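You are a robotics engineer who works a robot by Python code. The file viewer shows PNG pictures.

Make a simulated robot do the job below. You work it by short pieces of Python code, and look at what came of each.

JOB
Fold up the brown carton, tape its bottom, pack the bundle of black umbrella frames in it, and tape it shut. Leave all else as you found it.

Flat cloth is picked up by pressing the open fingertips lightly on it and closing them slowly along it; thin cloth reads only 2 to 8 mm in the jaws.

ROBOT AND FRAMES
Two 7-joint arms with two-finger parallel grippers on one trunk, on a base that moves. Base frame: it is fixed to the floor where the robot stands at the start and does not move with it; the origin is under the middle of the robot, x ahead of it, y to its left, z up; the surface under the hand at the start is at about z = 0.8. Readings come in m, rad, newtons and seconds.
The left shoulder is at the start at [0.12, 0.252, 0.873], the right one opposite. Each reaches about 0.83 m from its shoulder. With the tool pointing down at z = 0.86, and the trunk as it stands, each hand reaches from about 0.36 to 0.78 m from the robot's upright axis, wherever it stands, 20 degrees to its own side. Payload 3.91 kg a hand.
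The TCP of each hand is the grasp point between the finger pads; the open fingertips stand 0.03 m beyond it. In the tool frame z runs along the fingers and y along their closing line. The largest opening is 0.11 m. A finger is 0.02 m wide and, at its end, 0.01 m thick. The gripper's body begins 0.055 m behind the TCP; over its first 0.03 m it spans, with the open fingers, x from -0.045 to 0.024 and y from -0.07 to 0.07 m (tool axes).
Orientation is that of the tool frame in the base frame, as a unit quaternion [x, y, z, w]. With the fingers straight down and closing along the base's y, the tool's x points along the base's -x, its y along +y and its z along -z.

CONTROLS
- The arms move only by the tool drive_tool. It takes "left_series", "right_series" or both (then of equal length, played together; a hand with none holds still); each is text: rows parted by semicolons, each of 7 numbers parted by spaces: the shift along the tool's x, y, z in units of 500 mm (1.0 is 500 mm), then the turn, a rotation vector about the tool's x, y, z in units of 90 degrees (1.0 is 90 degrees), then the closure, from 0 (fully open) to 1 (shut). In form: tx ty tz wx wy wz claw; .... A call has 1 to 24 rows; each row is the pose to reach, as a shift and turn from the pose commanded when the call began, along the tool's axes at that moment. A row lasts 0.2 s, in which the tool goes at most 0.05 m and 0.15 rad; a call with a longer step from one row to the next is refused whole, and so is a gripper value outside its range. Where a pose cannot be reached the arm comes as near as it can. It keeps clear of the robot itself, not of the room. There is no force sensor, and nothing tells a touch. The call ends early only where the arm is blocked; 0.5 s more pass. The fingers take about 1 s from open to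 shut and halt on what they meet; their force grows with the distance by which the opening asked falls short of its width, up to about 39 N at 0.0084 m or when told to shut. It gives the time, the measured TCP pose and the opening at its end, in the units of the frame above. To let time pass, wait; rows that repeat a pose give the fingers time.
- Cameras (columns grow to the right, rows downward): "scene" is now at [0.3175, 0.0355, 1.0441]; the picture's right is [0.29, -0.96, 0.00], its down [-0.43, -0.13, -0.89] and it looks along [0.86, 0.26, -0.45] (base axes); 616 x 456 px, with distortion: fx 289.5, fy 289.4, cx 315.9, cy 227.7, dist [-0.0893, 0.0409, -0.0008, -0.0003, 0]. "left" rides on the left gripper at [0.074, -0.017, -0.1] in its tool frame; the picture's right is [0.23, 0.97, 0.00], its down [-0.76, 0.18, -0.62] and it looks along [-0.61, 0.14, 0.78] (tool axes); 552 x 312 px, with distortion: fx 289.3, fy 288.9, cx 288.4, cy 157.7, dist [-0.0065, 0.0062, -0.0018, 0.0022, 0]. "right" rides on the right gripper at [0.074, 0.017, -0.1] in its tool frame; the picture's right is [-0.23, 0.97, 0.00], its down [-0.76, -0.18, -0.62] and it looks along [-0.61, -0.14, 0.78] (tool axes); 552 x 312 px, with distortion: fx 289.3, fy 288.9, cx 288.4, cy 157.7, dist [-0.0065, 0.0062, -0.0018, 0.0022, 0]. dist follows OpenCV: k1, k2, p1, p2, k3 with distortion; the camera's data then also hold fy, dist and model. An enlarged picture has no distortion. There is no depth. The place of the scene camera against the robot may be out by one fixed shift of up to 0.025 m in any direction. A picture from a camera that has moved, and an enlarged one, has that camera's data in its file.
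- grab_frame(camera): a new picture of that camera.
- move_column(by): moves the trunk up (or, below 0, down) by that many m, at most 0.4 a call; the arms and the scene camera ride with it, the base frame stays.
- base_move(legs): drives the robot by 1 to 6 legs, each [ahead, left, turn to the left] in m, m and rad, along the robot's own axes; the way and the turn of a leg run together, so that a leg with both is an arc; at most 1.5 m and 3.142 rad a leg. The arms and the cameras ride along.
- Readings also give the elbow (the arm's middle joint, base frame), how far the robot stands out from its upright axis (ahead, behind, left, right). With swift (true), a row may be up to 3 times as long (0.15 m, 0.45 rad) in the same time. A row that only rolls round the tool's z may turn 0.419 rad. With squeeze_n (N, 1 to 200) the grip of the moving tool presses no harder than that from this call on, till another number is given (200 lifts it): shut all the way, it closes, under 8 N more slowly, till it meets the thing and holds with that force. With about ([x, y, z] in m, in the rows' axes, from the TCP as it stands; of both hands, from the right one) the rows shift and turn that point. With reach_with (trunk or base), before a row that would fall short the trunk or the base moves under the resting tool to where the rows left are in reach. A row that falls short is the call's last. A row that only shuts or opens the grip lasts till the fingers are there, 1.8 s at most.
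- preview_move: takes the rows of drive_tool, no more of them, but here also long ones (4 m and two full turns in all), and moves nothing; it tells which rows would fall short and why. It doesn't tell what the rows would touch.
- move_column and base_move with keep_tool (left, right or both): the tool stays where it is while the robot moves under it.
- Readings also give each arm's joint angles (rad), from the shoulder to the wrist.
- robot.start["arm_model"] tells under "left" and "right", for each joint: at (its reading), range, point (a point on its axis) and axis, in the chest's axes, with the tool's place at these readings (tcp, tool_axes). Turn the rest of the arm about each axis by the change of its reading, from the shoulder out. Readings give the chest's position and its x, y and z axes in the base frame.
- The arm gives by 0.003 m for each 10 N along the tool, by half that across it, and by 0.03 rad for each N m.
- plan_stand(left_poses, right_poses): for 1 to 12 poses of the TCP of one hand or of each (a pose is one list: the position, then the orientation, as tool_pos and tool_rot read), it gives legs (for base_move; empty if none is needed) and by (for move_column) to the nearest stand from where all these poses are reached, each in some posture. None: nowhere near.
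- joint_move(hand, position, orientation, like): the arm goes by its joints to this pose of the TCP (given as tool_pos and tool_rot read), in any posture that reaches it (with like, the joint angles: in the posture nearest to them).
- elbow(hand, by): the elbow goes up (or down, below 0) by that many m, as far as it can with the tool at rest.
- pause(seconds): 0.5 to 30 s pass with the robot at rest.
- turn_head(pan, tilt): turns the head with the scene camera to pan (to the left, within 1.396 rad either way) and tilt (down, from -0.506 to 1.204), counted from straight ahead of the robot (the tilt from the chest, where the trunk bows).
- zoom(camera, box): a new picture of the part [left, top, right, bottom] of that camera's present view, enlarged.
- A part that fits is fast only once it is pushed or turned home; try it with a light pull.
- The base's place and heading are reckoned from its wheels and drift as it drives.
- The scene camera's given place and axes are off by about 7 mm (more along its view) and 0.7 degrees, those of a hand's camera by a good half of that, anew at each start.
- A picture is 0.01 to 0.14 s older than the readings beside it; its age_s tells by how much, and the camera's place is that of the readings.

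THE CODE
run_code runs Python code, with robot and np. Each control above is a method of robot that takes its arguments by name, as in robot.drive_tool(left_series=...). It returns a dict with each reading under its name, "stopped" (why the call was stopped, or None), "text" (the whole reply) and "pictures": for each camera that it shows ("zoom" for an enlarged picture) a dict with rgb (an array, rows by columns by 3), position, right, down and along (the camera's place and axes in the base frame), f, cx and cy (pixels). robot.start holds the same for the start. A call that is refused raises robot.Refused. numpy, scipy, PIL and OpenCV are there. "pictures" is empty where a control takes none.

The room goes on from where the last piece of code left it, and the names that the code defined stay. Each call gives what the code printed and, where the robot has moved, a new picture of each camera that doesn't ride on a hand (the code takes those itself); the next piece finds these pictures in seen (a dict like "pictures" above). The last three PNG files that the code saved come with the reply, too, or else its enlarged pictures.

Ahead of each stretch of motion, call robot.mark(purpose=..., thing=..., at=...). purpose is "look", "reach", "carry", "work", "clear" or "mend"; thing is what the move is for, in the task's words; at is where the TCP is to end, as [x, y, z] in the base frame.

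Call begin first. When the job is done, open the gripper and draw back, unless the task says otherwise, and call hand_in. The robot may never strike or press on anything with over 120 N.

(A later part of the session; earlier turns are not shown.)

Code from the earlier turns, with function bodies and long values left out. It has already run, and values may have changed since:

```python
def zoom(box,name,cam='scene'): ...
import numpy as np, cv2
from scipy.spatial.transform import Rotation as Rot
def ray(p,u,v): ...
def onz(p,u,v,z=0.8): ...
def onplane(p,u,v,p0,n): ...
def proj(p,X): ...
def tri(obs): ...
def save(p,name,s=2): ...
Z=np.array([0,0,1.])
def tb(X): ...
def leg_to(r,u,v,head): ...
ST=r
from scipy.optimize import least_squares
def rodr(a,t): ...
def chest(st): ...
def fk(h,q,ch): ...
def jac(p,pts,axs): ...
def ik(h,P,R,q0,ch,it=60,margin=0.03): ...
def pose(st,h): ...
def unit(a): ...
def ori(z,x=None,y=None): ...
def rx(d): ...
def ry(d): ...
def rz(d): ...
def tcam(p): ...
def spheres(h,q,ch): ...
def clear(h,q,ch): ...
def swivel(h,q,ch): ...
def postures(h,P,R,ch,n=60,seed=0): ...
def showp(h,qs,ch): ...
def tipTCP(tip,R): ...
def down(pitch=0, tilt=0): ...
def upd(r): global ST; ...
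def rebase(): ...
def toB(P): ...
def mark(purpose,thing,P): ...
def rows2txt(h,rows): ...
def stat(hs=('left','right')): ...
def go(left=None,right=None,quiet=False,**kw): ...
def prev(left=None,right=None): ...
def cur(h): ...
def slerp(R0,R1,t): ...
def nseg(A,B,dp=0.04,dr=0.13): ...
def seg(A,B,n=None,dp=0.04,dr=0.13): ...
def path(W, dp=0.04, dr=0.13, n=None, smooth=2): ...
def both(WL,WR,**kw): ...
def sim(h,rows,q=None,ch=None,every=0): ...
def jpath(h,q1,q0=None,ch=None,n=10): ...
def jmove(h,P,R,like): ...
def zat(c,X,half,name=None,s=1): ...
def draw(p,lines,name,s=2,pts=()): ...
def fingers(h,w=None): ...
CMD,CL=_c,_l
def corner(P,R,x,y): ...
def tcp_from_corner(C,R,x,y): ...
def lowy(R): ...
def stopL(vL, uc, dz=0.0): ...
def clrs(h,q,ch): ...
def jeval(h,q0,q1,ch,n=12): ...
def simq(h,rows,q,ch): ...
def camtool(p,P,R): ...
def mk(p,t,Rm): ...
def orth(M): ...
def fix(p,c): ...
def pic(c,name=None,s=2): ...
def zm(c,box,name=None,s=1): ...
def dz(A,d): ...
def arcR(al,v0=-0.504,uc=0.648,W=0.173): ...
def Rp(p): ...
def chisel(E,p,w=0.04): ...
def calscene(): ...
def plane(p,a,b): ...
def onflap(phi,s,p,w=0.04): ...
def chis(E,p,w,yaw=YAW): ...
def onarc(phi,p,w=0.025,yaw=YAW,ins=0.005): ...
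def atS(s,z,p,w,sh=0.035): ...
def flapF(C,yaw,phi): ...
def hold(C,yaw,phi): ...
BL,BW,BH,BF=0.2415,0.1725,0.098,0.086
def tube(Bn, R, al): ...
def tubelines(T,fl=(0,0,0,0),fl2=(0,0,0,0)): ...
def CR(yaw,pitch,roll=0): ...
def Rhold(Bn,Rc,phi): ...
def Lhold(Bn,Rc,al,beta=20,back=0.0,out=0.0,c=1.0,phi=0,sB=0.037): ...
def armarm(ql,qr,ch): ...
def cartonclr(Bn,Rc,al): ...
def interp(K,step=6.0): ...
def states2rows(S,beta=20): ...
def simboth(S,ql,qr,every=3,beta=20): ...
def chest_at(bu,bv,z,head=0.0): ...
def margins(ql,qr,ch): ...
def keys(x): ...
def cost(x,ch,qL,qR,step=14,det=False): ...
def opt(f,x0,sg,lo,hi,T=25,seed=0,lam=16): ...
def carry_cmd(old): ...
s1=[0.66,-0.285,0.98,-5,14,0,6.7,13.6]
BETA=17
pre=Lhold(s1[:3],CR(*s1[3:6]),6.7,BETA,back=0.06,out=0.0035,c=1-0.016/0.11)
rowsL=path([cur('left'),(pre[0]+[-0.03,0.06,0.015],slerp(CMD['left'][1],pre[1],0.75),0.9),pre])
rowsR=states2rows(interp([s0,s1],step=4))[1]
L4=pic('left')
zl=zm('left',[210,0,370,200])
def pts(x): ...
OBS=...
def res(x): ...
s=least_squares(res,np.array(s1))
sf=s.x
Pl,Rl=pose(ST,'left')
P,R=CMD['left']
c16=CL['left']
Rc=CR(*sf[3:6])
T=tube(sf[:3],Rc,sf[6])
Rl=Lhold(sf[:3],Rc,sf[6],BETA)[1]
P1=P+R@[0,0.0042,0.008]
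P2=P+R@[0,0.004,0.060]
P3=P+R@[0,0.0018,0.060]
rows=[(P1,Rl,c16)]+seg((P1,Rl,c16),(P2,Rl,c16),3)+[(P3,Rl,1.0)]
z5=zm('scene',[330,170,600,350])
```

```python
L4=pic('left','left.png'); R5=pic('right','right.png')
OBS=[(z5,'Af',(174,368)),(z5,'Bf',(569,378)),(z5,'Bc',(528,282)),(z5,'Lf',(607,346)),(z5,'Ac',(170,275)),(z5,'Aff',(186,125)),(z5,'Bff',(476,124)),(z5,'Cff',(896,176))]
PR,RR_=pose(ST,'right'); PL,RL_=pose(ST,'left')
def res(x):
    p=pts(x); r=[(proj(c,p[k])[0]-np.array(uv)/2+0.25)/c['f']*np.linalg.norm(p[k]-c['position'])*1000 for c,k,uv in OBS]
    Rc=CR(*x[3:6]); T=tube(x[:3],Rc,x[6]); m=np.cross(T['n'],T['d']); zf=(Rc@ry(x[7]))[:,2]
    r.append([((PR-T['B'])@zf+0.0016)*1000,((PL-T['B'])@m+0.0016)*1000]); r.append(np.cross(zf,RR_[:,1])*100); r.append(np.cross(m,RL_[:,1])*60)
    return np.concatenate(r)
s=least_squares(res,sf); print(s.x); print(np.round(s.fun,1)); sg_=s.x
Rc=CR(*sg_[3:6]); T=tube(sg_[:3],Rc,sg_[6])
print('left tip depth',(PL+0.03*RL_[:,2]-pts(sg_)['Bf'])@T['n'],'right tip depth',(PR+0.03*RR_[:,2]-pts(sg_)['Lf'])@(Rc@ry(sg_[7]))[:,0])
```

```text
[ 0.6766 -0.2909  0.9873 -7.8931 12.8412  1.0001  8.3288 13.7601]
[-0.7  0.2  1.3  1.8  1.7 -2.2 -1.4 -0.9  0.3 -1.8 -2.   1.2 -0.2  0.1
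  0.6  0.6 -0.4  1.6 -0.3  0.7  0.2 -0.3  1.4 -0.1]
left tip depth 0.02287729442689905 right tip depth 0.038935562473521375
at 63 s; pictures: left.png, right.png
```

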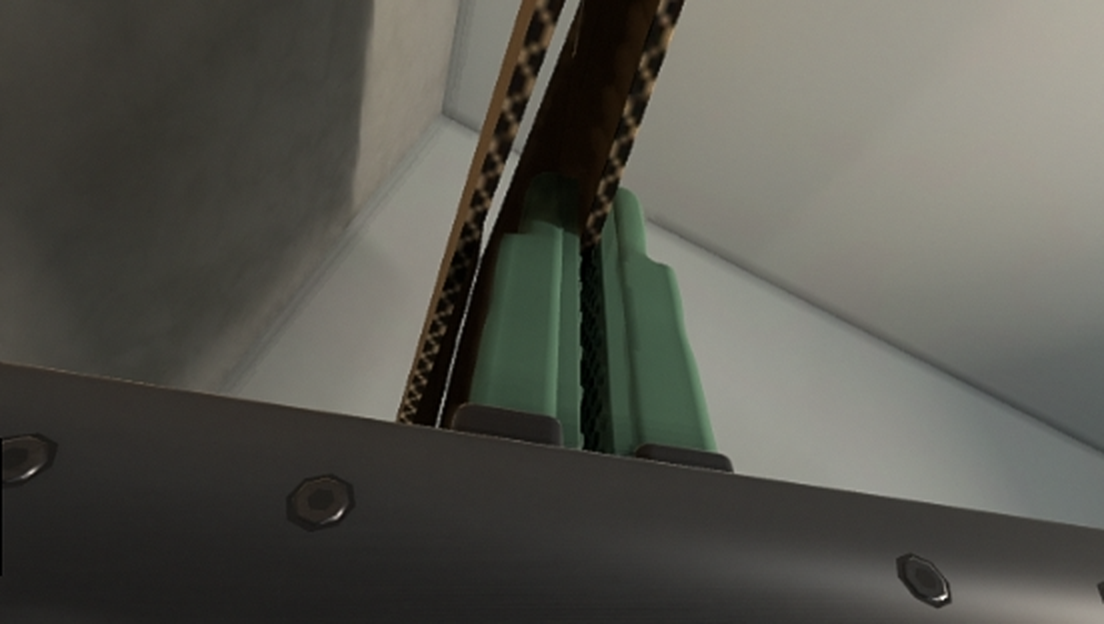

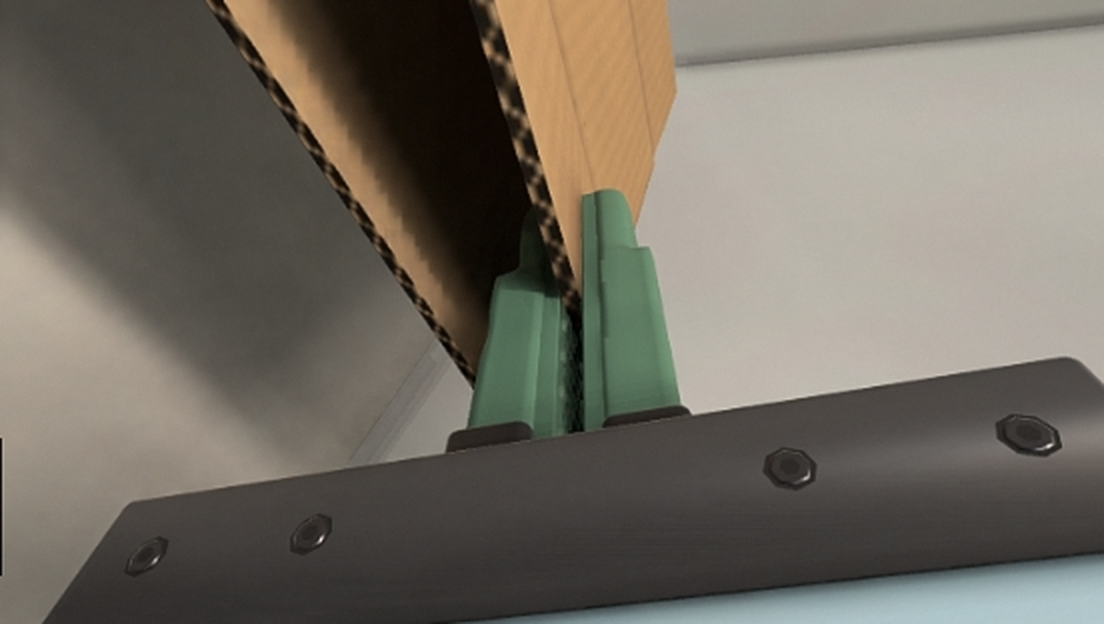

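```python
OFF=0.0047
def wallF(s):
    Rc=CR(*s[3:6]); T=tube(s[:3],Rc,s[6]); m=np.cross(T['n'],T['d']); return T['B']-OFF*T['z'],np.stack([T['n'],T['d'],m],1)
def flapF2(s):
    Rc=CR(*s[3:6]); return np.array(s[:3])-0.0016*Rc[:,2],Rc@ry(s[7])
o,F=wallF(sg_); GL=(F.T@(PL-o),F.T@RL_); o,F=flapF2(sg_); GR=(F.T@(PR-o),F.T@RR_); print(GL,GR)
def states2rows(S,beta=None):
    A=[];B=[]
    for s in S:
        o,F=wallF(s); A.append((o+F@GL[0],F@GL[1],1.0)); o,F=flapF2(s); B.append((o+F@GR[0],F@GR[1],1.0))
    return A,B
s2=[0.695,-0.2,1.055,-10,17,-5,72,8]; s3=[0.715,-0.13,1.07,-12,17,-10,126,2]; s4=[0.71,-0.125,1.08,-6,55,0,93,-8]; s5=[0.71,-0.12,0.992,0,90,0,90,-22]
ch=chest(ST); qL=np.array(ST['left_joint angles']); qR=np.array(ST['right_joint angles'])
simboth(interp([sg_,s2,s3,s4,s5]),qL,qR,every=5)
A,B=states2rows([sg_]+interp([sg_,s2,s3])); prev(left=A,right=B)
A,B=states2rows([sg_]+interp([sg_,s2]))
mark("work","brown carton: open it into a tube",A[-1][0])
go(left=A,right=B)
T=tube(np.array(s2[:3]),CR(*s2[3:6]),s2[6]); z5=zm('scene',[300,120,616,360]); draw(z5,tubelines(T,(s2[7],0,0,0)),'z1.png',2)
```

```text
(array([-0.0894,  0.0468,  0.0046]), array([[ 0.2178,  0.0222,  0.9757],
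       [ 0.9759,  0.0083, -0.218 ],
       [-0.0129,  0.9997, -0.0199]])) (array([-0.0774, -0.1863, -0.0004]), array([[ 0.0276,  0.007 ,  0.9996],
       [ 0.9996,  0.0042, -0.0276],
       [-0.0044,  1.    , -0.0069]]))
0 [-8. 13.  0. 14. 13.] L [ 1.1 -0.1 -1.6  1.4 -0.4 -1.2  0.2] [0.16 0.14 0.27] 0.000 R [ 0.3  0.   0.5  2.1  0.3 -1.2  1.3] [0.14 0.18 0.38] 0.000 aa 0.114 [0.109 0.172 0.086 0.87 ]
5 [-9. 15. -2. 43. 11.] L [ 0.9 -0.1 -1.4  1.5 -0.6 -1.1  0.7] [0.16 0.13 0.34] 0.000 R [ 0.4 -0.   0.3  2.2  0.1 -1.3  1.3] [0.18 0.19 0.29] 0.000 aa 0.108 [0.057 0.176 0.124 0.862]
10 [-10.  17.  -5.  72.   8.] L [ 0.8 -0.1 -1.3  1.6 -0.7 -1.1  1.1] [0.17 0.14 0.33] 0.000 R [ 0.5 -0.1  0.2  2.3 -0.1 -1.4  1.4] [0.23 0.17 0.24] 0.000 aa 0.078 [0.04  0.211 0.162 0.868]
15 [-11.  17.  -8.  99.   5.] L [ 0.7 -0.1 -1.1  1.5 -0.9 -1.1  1.5] [0.16 0.15 0.27] 0.000 R [ 0.4 -0.1  0.1  2.3 -0.2 -1.4  1.4] [0.27 0.18 0.24] 0.000 aa 0.042 [0.05  0.209 0.156 0.877]
20 [-12.  17. -10. 126.   2.] L [ 0.6 -0.2 -1.   1.6 -0.9 -1.2  1.8] [0.15 0.17 0.19] 0.000 R [ 0.5 -0.2 -0.   2.3 -0.3 -1.3  1.4] [0.3  0.18 0.23] 0.000 aa 0.003 [0.101 0.173 0.116 0.887]
25 [ -9.  38.  -4. 108.  -4.] L [ 0.8 -0.2 -0.9  1.7 -0.5 -1.5  1.1] [0.15 0.17 0.16] 0.000 R [ 0.7 -0.2  0.1  2.1 -0.3 -1.7  1.4] [0.29 0.16 0.21] 0.000 aa 0.011 [0.035 0.181 0.193 0.855]
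30 [ -5.  61.   0.  92. -10.] L [ 1.  -0.3 -0.7  1.6 -0.1 -1.8  0.7] [0.15 0.2  0.09] 0.000 R [ 0.9 -0.2  0.2  2.  -0.3 -1.9  1.4] [0.28 0.17 0.08] 0.000 aa 0.016 [0.02  0.185 0.258 0.799]
35 [  0.  90.   0.  90. -22.] L [ 1.3 -0.4 -0.6  0.9  0.3 -1.9  0.8] [0.12 0.28 0.03] 0.000 R [ 1.  -0.1  0.2  1.6 -0.3 -2.   1.3] [0.27 0.18 0.04] 0.000 aa 0.007 [0.007 0.18  0.268 0.71 ]
every row is in reach
left P [ 0.5984 -0.1684  1.0354] err mm [-0.8 -0.1  1.3] deg [ 0.5  0.2 -0.2] w 0.0024 q [ 0.83 -0.07 -1.25  1.56 -0.72 -1.16  1.06] sw 39 clr [0.168 0.4   0.14  0.331]
right P [ 0.5972 -0.3701  1.1011] err mm [-0.6  0.4 -0.2] deg [ 0.4 -0.2  0.3] w 0.0029 q [ 0.45 -0.08  0.22  2.27 -0.07 -1.41  1.36] sw -8 clr [0.342 0.23  0.174 0.242]
t 65.8 chest [ 0.099  -0.029   1.2572] out [0.523, 0.28, 0.311, 0.372]
at 66 s; pictures: scene, z1.png
```

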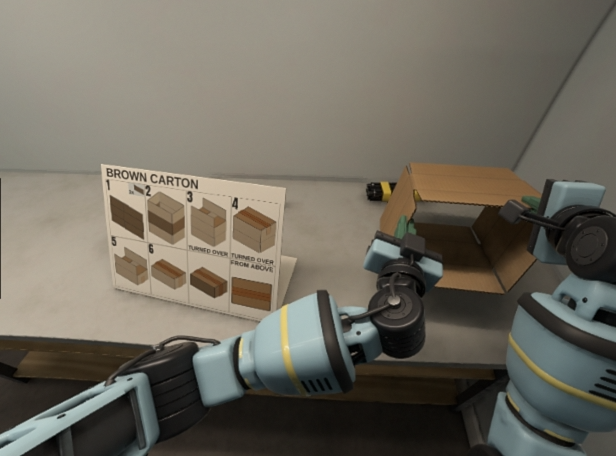

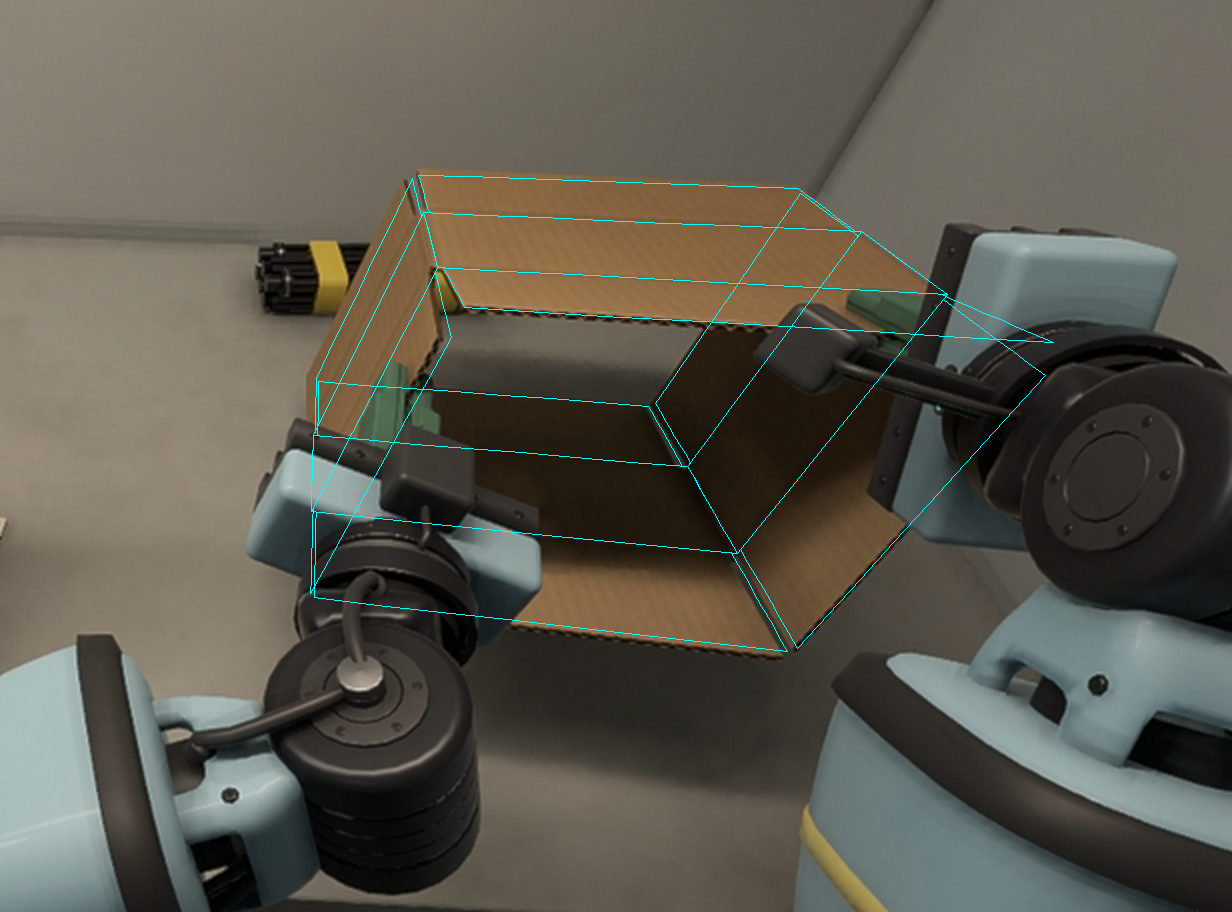

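```python
A,B=states2rows(interp([s2,s3]))
mark("work","brown carton: crease its corners past square",A[-1][0])
go(left=A,right=B)
T=tube(np.array(s3[:3]),CR(*s3[3:6]),s3[6]); z5=zm('scene',[280,120,596,360]); draw(z5,tubelines(T,(s3[7],0,0,0)),'z1.png',2)
```

```text
left P [ 0.6126 -0.1403  1.0604] err mm [-0.7  0.1  3. ] deg [ 0.3 -0.1  0.2] w 0.0024 q [ 0.69 -0.19 -1.03  1.56 -0.85 -1.21  1.85] sw 23 clr [0.155 0.404 0.162 0.214]
right P [ 0.6119 -0.295   1.1233] err mm [-2.   0.9 -0.9] deg [ 0.6 -0.   0.3] w 0.0029 q [ 0.45 -0.18 -0.    2.25 -0.34 -1.3   1.42] sw -10 clr [0.269 0.304 0.178 0.223]
t 68.2 chest [ 0.0977 -0.0285  1.2571] out [0.539, 0.28, 0.316, 0.316]
at 68 s; pictures: scene, z1.png
```

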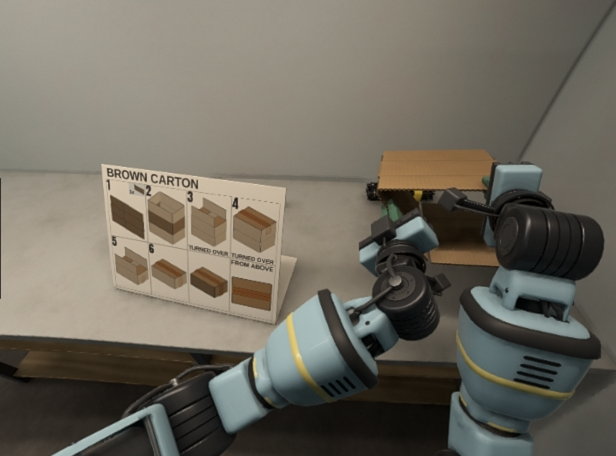

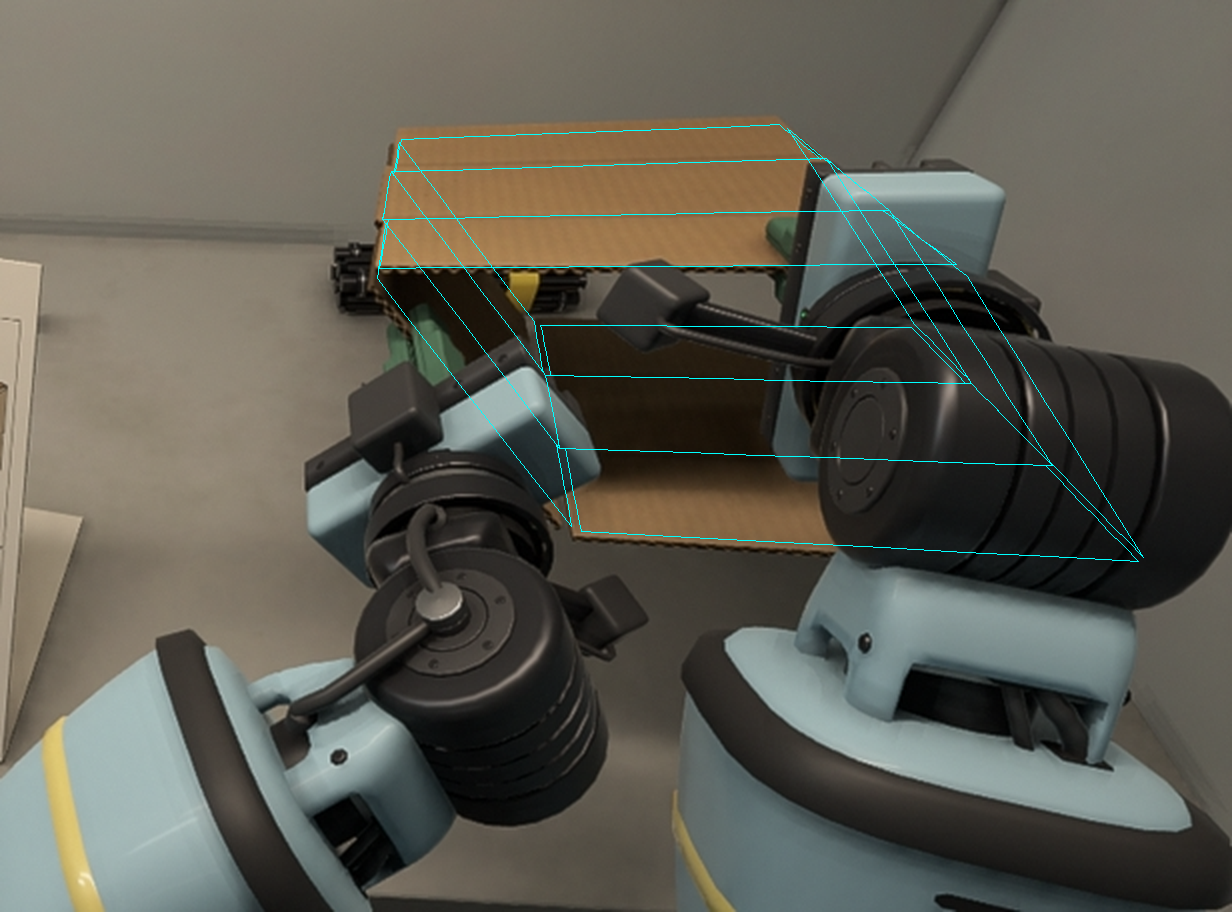

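```python
s4=[0.715,-0.125,1.08,-6,55,0,92,-8]; s45=[0.712,-0.12,1.03,-1,80,0,90,-18]; s5=[0.71,-0.12,0.989,0,90,0,90,-23]
S=interp([s3,s4,s45,s5]); A,B=states2rows(S); prev(left=A,right=B)
print(np.min([cartonclr(s[:3],CR(*s[3:6]),s[6]) for s in S[:-1]],0))
mark("carry","brown carton: stand it on end, bottom up",A[-1][0])
go(left=A,right=B)
T=tube(np.array(s5[:3]),CR(*s5[3:6]),s5[6]); z5=zm('scene',[280,120,596,360]); draw(z5,tubelines(T,(s5[7],0,0,0)),'z1.png',2)
L4=pic('left','left.png')
```

```text
every row is in reach
[0.01  0.174 0.13  0.727]
left P [ 0.6585 -0.1171  1.0823] err mm [ 0.  -1.7  3.9] deg [-0.1 -0.   0.1] w 0.0023 q [ 1.4  -0.26 -0.87  0.93  0.64 -1.78  0.9 ] sw 42 clr [0.116 0.364 0.298 0.136]
right P [ 0.677  -0.3066  1.0597] err mm [-0.7 -0.3 -0.4] deg [ 1.3 -0.3 -0.1] w 0.0029 q [ 0.94 -0.15  0.22  1.61 -0.25 -1.95  1.32] sw -15 clr [0.272 0.271 0.176 0.057]
t 71.9 chest [ 0.0982 -0.0287  1.257 ] out [0.599, 0.28, 0.319, 0.319]
at 72 s; pictures: scene, z1.png, left.png
```

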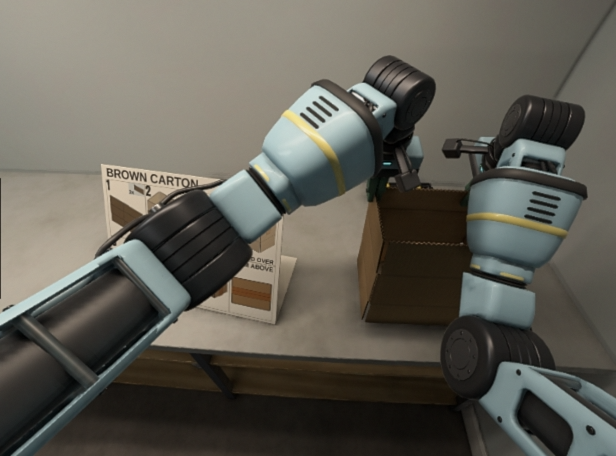

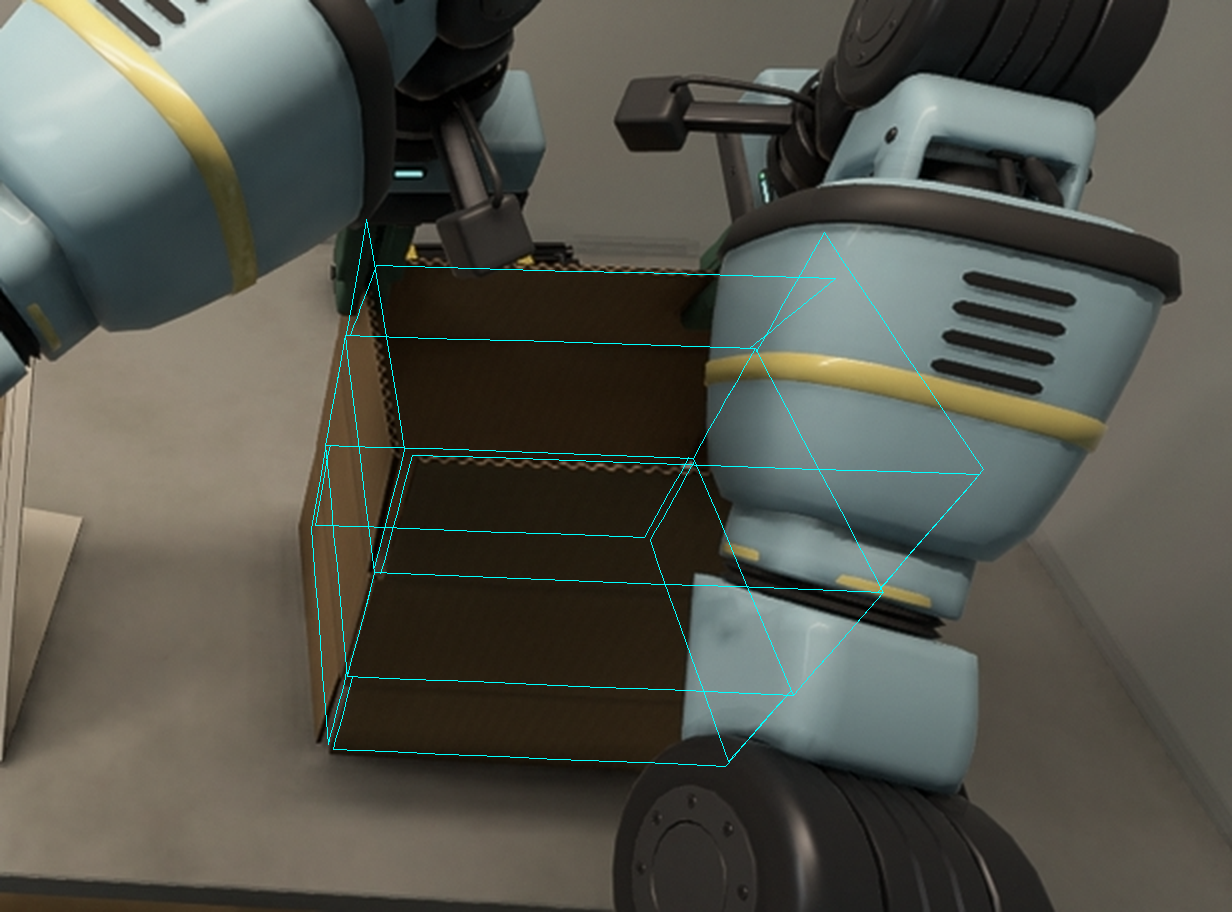

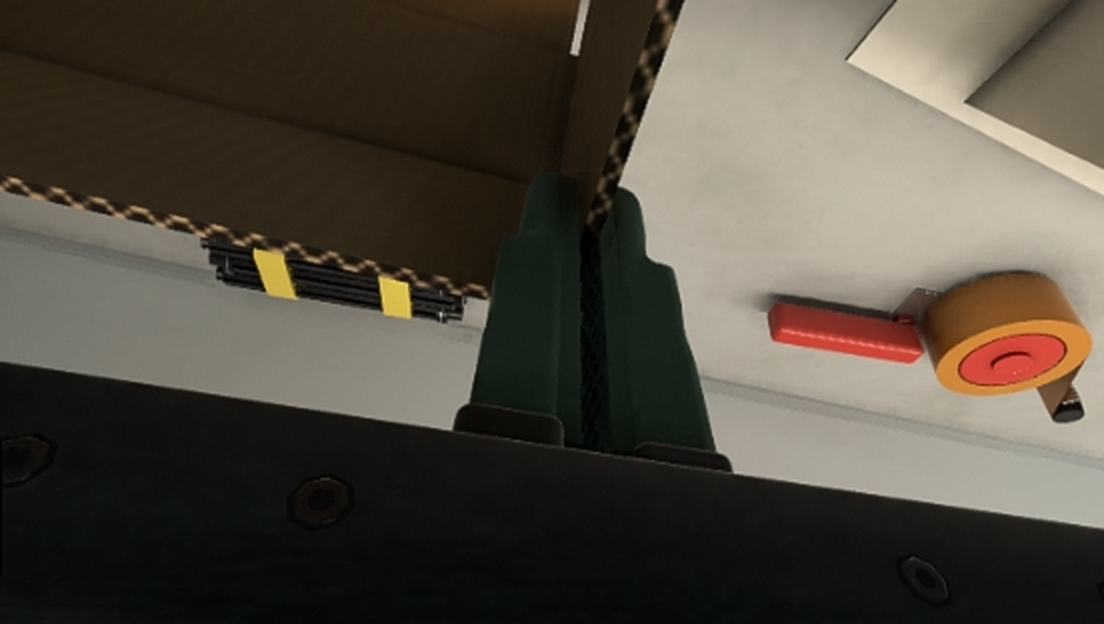

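```python
gJ=zm('left',[375,115,552,225],'z2.png',2); gK=zm('left',[85,100,255,180])
s6=[0.71,-0.12,0.985,0,90,0,90,-20]
A,B=states2rows([s6]); a=A[0]
mark("clear","short flap of the brown carton",a[0])
go(left=[a,(a[0],a[1],1-0.045/0.11)],right=B*2)
L4=pic('left','left.png')
T=tube(np.array(s6[:3]),CR(*s6[3:6]),s6[6]); z5=zm('scene',[280,120,596,360]); draw(z5,tubelines(T,(s6[7],0,0,0)),'z1.png',2)
```

```text
left P [ 0.6583 -0.1153  1.0772] err mm [-0.2  0.1  2.8] deg [-0.2 -0.   0.4] w 0.0454 q [ 1.41 -0.25 -0.9   0.93  0.67 -1.77  0.92] sw 44 clr [0.113 0.364 0.298 0.15 ]
right P [ 0.6798 -0.3074  1.0575] err mm [-1.7 -1.1 -0.1] deg [ 0.6 -0.1 -0.3] w 0.0029 q [ 0.97 -0.14  0.22  1.54 -0.26 -1.97  1.33] sw -15 clr [0.27  0.272 0.183 0.033]
t 72.7 chest [ 0.0976 -0.0285  1.2573] out [0.607, 0.28, 0.319, 0.318]
at 73 s; pictures: scene, z2.png, left.png, z1.png
```

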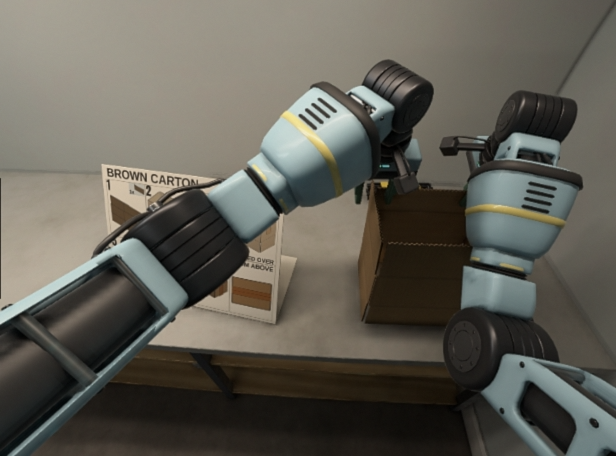

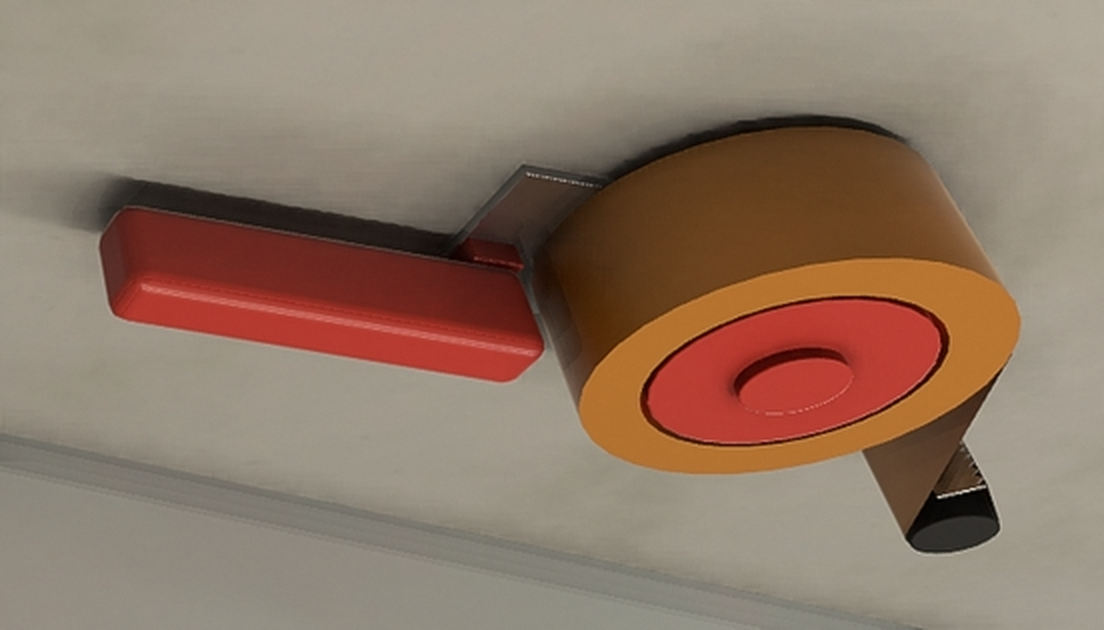

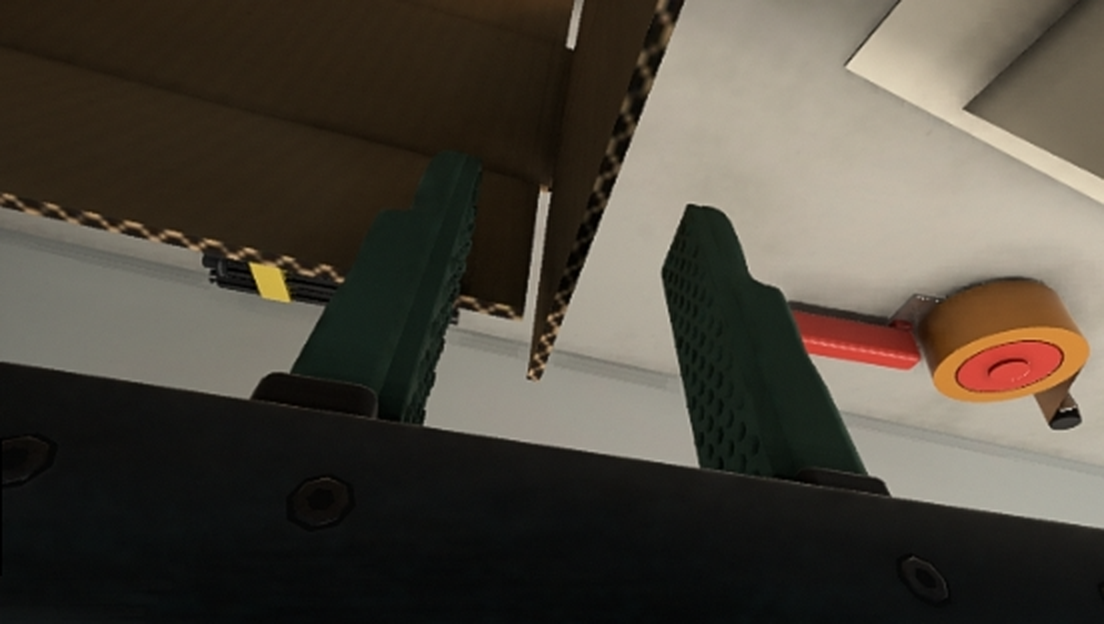

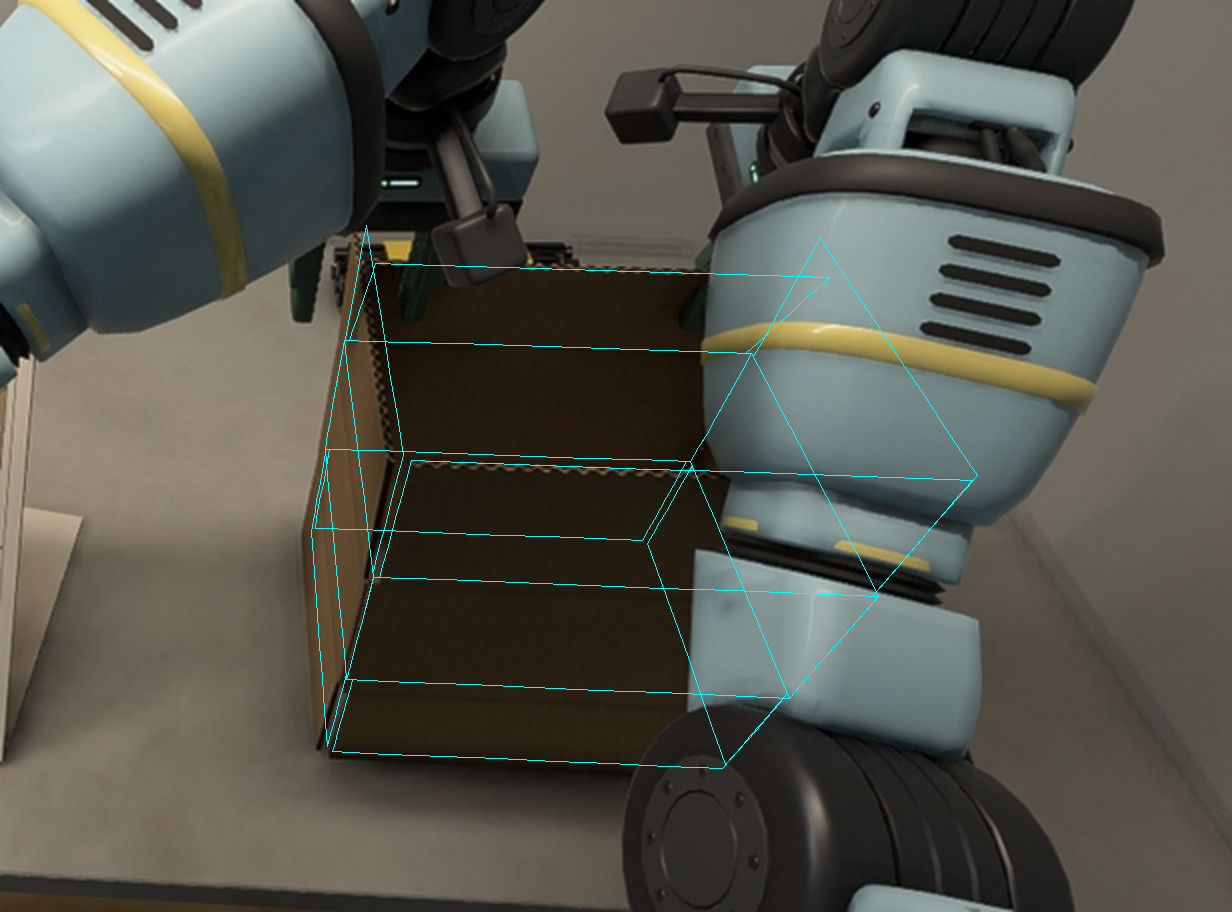

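```python
def tipcorners(R,w=0.0): return np.array([R@[x,y,0] for x in (-0.01,0.01) for y in (-0.01-w/2,0.01+w/2)])
def push(hinge,inw,f,r,R,gap=0.0,c=1.0,w=0.0):
    # closed fingertip on the outer face of a flap that is turned in by f degrees
    a=np.radians(f); inw=np.array(inw,float); e=np.sin(a)*inw+np.cos(a)*Z; nrm=-np.cos(a)*inw+np.sin(a)*Z
    k=tipcorners(R,w); d=k@nrm; wgt=np.exp(-(d-d.min())/0.003); kc=(k*wgt[:,None]).sum(0)/wgt.sum()
    tip=np.array(hinge)+(r-kc@e)*e+(0.0016+gap-d.min())*nrm
    return (tip-0.03*R[:,2],R,c)
HL=np.array([0.652,-0.1168,0.982]); HR=np.array([0.652,-0.3645,0.982])
def RLf(f): return ori(down(28-8*np.clip(f/100,0,1),-18),x=[0,1,0])
def RRf(f): return ori(down(30-10*np.clip(f/100,0,1),15),x=[0,1,0])
L0_=push(HL,[0,-1,0],0,0.062,RLf(0),gap=0.012); R0_=push(HR,[0,1,0],0,0.062,RRf(0),gap=0.012)
a=cur('left'); b=cur('right')
rowsL=path([a,(a[0]+[0,0.0,0.05],a[1],a[2]),(L0_[0]+[0,0.02,0.05],slerp(a[1],L0_[1],0.7),1.0),L0_])
b1=(b[0]+[0.006,0,0.003],b[1],0.4); b2=(b[0]+[0.012,0,0.008],b[1],0.0)
rowsR=[b1,b2,b2]+path([b2,(b[0]+[0.005,0,0.07],b[1],0.0),(R0_[0]+[0.0,-0.015,0.075],R0_[1],0.8),(R0_[0]+[0,-0.004,0.02],R0_[1],1.0),R0_])
ql=sim('left',rowsL); qr=sim('right',rowsR)
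FL=[push(HL,[0,-1,0],f,0.062,RLf(f)) for f in np.arange(0,126,12.5)]; FR=[push(HR,[0,1,0],f,0.062,RRf(f)) for f in np.arange(0,126,12.5)]
ql=sim('left',FL,ql); qr=sim('right',FR,qr); print(armarm(ql,qr,ch))
prev(left=rowsL,right=rowsR)
mark("reach","short bottom flaps of the brown carton",L0_[0])
go(left=rowsL,right=rowsR)
z5=zm('scene',[280,120,596,360]); draw(z5,tubelines(T,(12,0,0,0)),'z1.png',2)
L4=pic('left','left.png'); R5=pic('right','right.png')
```

```text
left n 14 worst clr [0.078 0.364 0.271 0.145] maxerr 0.0000 end q [ 1.36  0.14 -1.17  1.53  0.82 -1.44 -0.42] sw 62
right n 9 worst clr [0.271 0.135 0.187 0.03 ] maxerr 0.0007 end q [ 1.23 -0.37  1.01  1.75 -0.54 -1.93  0.58] sw -57
left n 11 worst clr [0.083 0.358 0.206 0.242] maxerr 0.0000 end q [ 1.3  -0.14 -1.23  1.07  0.84 -1.27 -0.5 ] sw 59
right n 11 worst clr [0.275 0.154 0.18  0.03 ] maxerr 0.0040 end q [ 0.9  -0.36  0.65  1.64 -0.32 -1.9   0.97] sw -39
0.055119420309757694
right hand would fall short: row 6, 7, 9, 10, 11, 12, 13 (row 6: the arm would meet the robot's body; short by 0.014 m and 0.035 rad; another posture of the arm reaches the last pose; with reach_with the robot looks for a place from which the rows are in reach)
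STOPPED None {'right hand out of reach, approached as far as the arm can': "row 6 (row 6: the arm would meet the robot's body; short by 0.008 m and 0.017 rad)"}
left P [ 0.6447 -0.0862  1.1218] err mm [ 6.3 -0.9 54.8] deg [-12.6  15.4  53.7] w 0.0193 q [ 1.47 -0.04 -1.06  1.3   0.83 -1.76  0.46] sw 57 clr [0.134 0.367 0.308 0.249]
right P [ 0.6641 -0.3547  1.133 ] err mm [26.8 40.  65.6] deg [-7.3  5.2 -2.9] w 0.0634 q [ 1.23 -0.33  0.66  1.65 -0.59 -2.01  0.87] sw -42 clr [ 0.278  0.209  0.248 -0.004]
t 74.4 chest [ 0.098  -0.0284  1.2571] out [0.607, 0.28, 0.316, 0.396]
at 74 s; pictures: scene, z1.png, left.png, right.png
```

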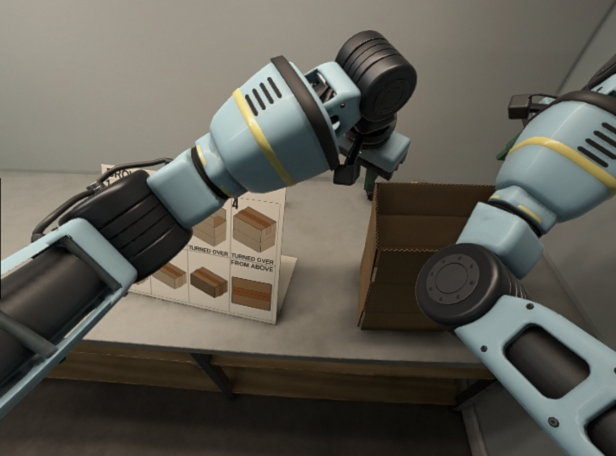

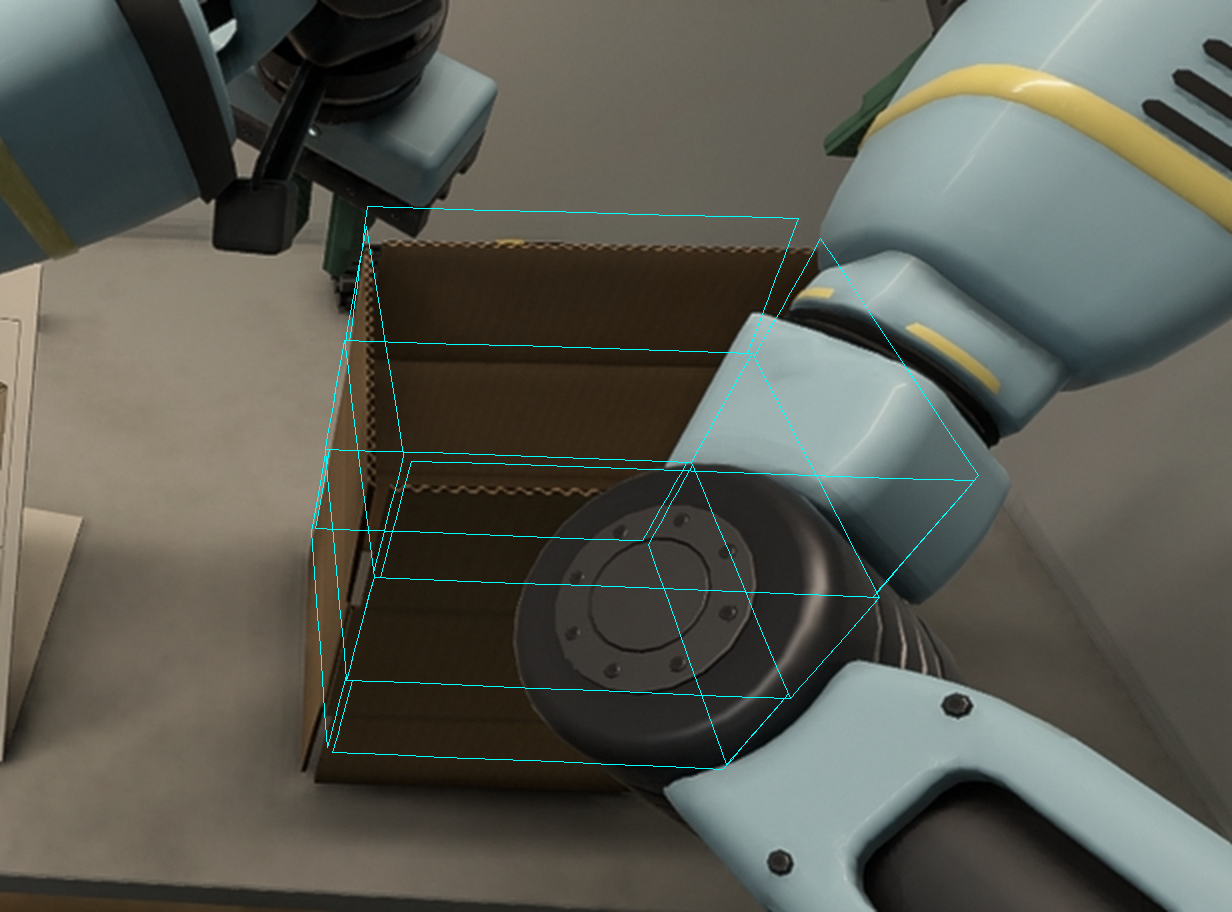

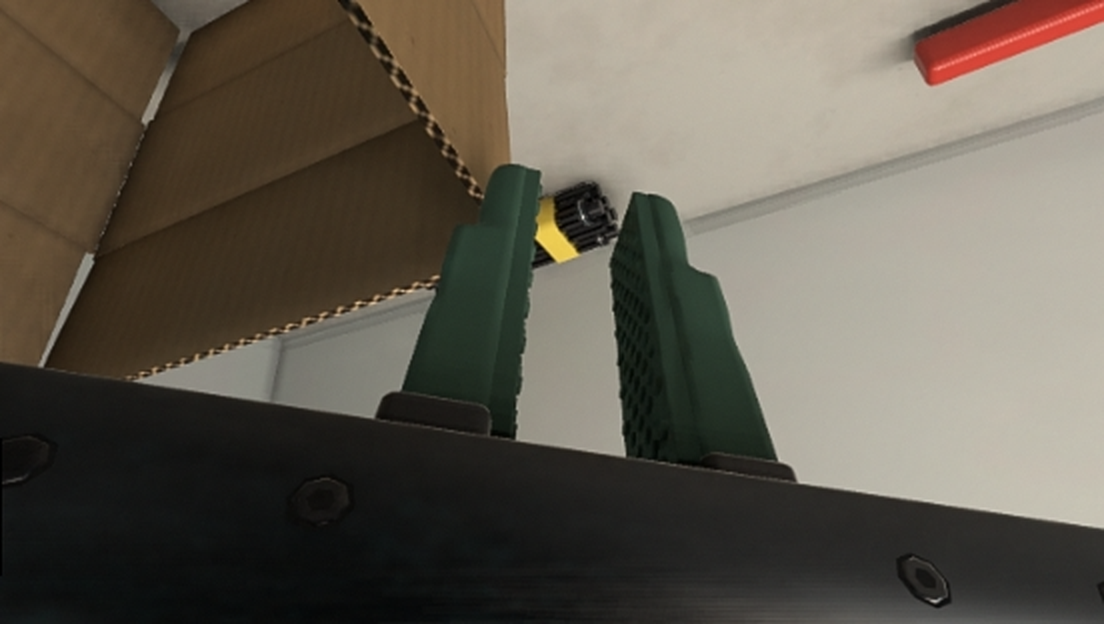

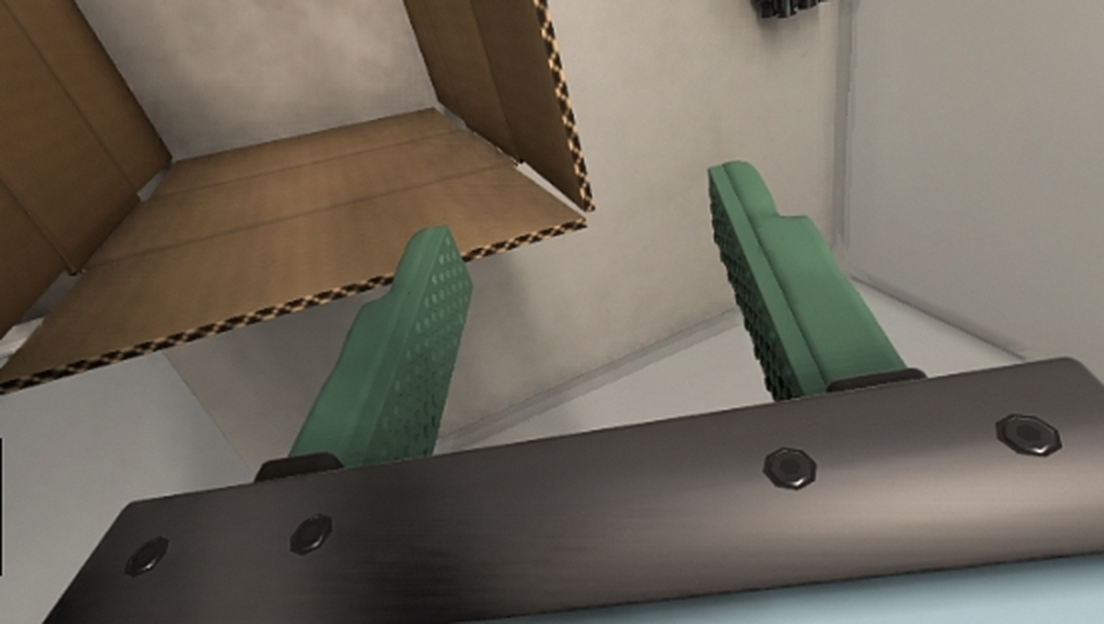

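```python
src=open('lib4.py').read()
src=src.replace("""            if r['stopped']:
                stat(tuple(D)); 
                for h in D: CMD[h]=pose(ST,h)
                return False""","""            stat(tuple(D))
            for h in D: CMD[h]=pose(ST,h); CL[h]=1-ST[h+'_gripper_width']/0.11
            return False""")
src=src.replace("    k=int(np.ceil(n/24)); m=int(np.ceil(n/k))","""    k=int(np.ceil(n/24)); m=int(np.ceil(n/k))
    if check:
        t=prev(**D,say=False)
        if 'every row' not in t: print('NOT RUN:',t); raise RuntimeError('preview')""").replace("quiet=False,**kw","quiet=False,check=True,**kw")
src=src.replace("def prev(left=None,right=None):","def prev(left=None,right=None,say=True):").replace("['text']; print(t); return t","['text']\n    if say: print(t)\n    return t")
open('lib4.py','w').write(src)
_k=(CMD,CL,pic,zm); exec(src); CMD,CL,pic,zm=_k
rebase(); CL['left']=1-0.0193/0.11; CL['right']=1-0.0634/0.11
open('lib6.py','w').write('''
HX,HY=0.1239,0.0894
def boxpts(x,zc=0.985,fl=(0,0,0,0)):
    # x: centre u, v, yaw, shear. long axis a (left at yaw 0), cross axis b (away at yaw 0). fl: inward turn of flaps far, left, near, right
    c=np.array([x[0],x[1],0]); a=rz(x[2])@np.array([0,1.,0]); b=rz(x[2]+x[3])@np.array([1.,0,0]); p={}
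    na=np.cross(a,Z); nb=np.cross(Z,b)
    for nm,mid,e,half,inw,f,z0,F in (('F',c+HY*b,a,HX-0.0062,-na,fl[0],zc,0.086),('L',c+HX*a,b,HY-0.0062,-nb,fl[1],zc-0.003,0.086),('N',c-HY*b,a,HX-0.0062,na,fl[2],zc,0.086),('R',c-HX*a,b,HY-0.0062,nb,fl[3],zc-0.003,0.086)):
        d=np.sin(np.radians(f))*inw+np.cos(np.radians(f))*Z
        for s,k in ((1,'+'),(-1,'-')):
            h=mid+s*half*e+[0,0,z0]; p[nm+'h'+k]=h; p[nm+'t'+k]=h+F*d; p[nm+'b'+k]=mid+s*half*e+[0,0,0.801]
    return p
def boxlines(p): return [[p[n+'h+'],p[n+'t+'],p[n+'t-'],p[n+'h-'],p[n+'h+'],p[n+'b+'],p[n+'b-'],p[n+'h-']] for n in 'FLNR']
def fitbox(OBS,x0,fl0,zc=0.985,s=2,free=(0,1,2,3),wz=1.0):
    def un(y):
        fl=list(fl0)
        for i,k in enumerate(free): fl[k]=y[5+i]
        return boxpts(y[:4],y[4],fl),fl
    def res(y):
        p,fl=un(y); r=[(proj(c,p[k])[0]-np.array(uv)/s+0.25)/c['f']*np.linalg.norm(p[k]-c['position'])*1000 for c,k,uv in OBS]
        return np.r_[np.concatenate(r),(y[4]-zc)*1000*wz,y[3]*0.2,(np.array(fl)-fl0)*0.05]
    o=least_squares(res,np.r_[x0,zc,[fl0[k] for k in free]]); p,fl=un(o.x)
    print('box',np.round(o.x[:5],4),'flaps',np.round(fl,1)); print(np.round(o.fun[:2*len(OBS)],1)); return o.x[:4],o.x[4],fl,p
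''')
exec(open('lib6.py').read())
OBS=[(R5,'Ft-',(592,209)),(R5,'Rt+',(586,222)),(R5,'Rh+',(517,161)),(R5,'Rh-',(80,273)),(R5,'Rb+',(435,107)),(R5,'Rb-',(172,160)),(L4,'Rh+',(92,251)),(z5,'Nt+',(390,486)),(z5,'Ft+',(377,243)),(z5,'Nb+',(315,781)),(z5,'Lb-',(304,769)),(z5,'Lt-',(370,488))]
bx,zc,fl,bp=fitbox(OBS,[0.612,-0.24,0,0],[0,0,0,0])
draw(z5,boxlines(bp),'z1.png'); draw(R5,boxlines(bp),'right.png')
```

```text
box [ 0.6086 -0.2349  0.5376 -5.3027  0.9861] flaps [ 4.3  0.3  2.  -0.9]
[-0.4 -1.6  2.  -0.3 -2.4 -0.1  2.2 -1.1 -0.7 -0.8  1.4  3.  -2.6 -0.3
 -2.3  0.4  0.6  0.2 -1.5 -0.2 -0.9  1.   0.1 -1.2]
at 74 s; pictures: z1.png, right.png
```

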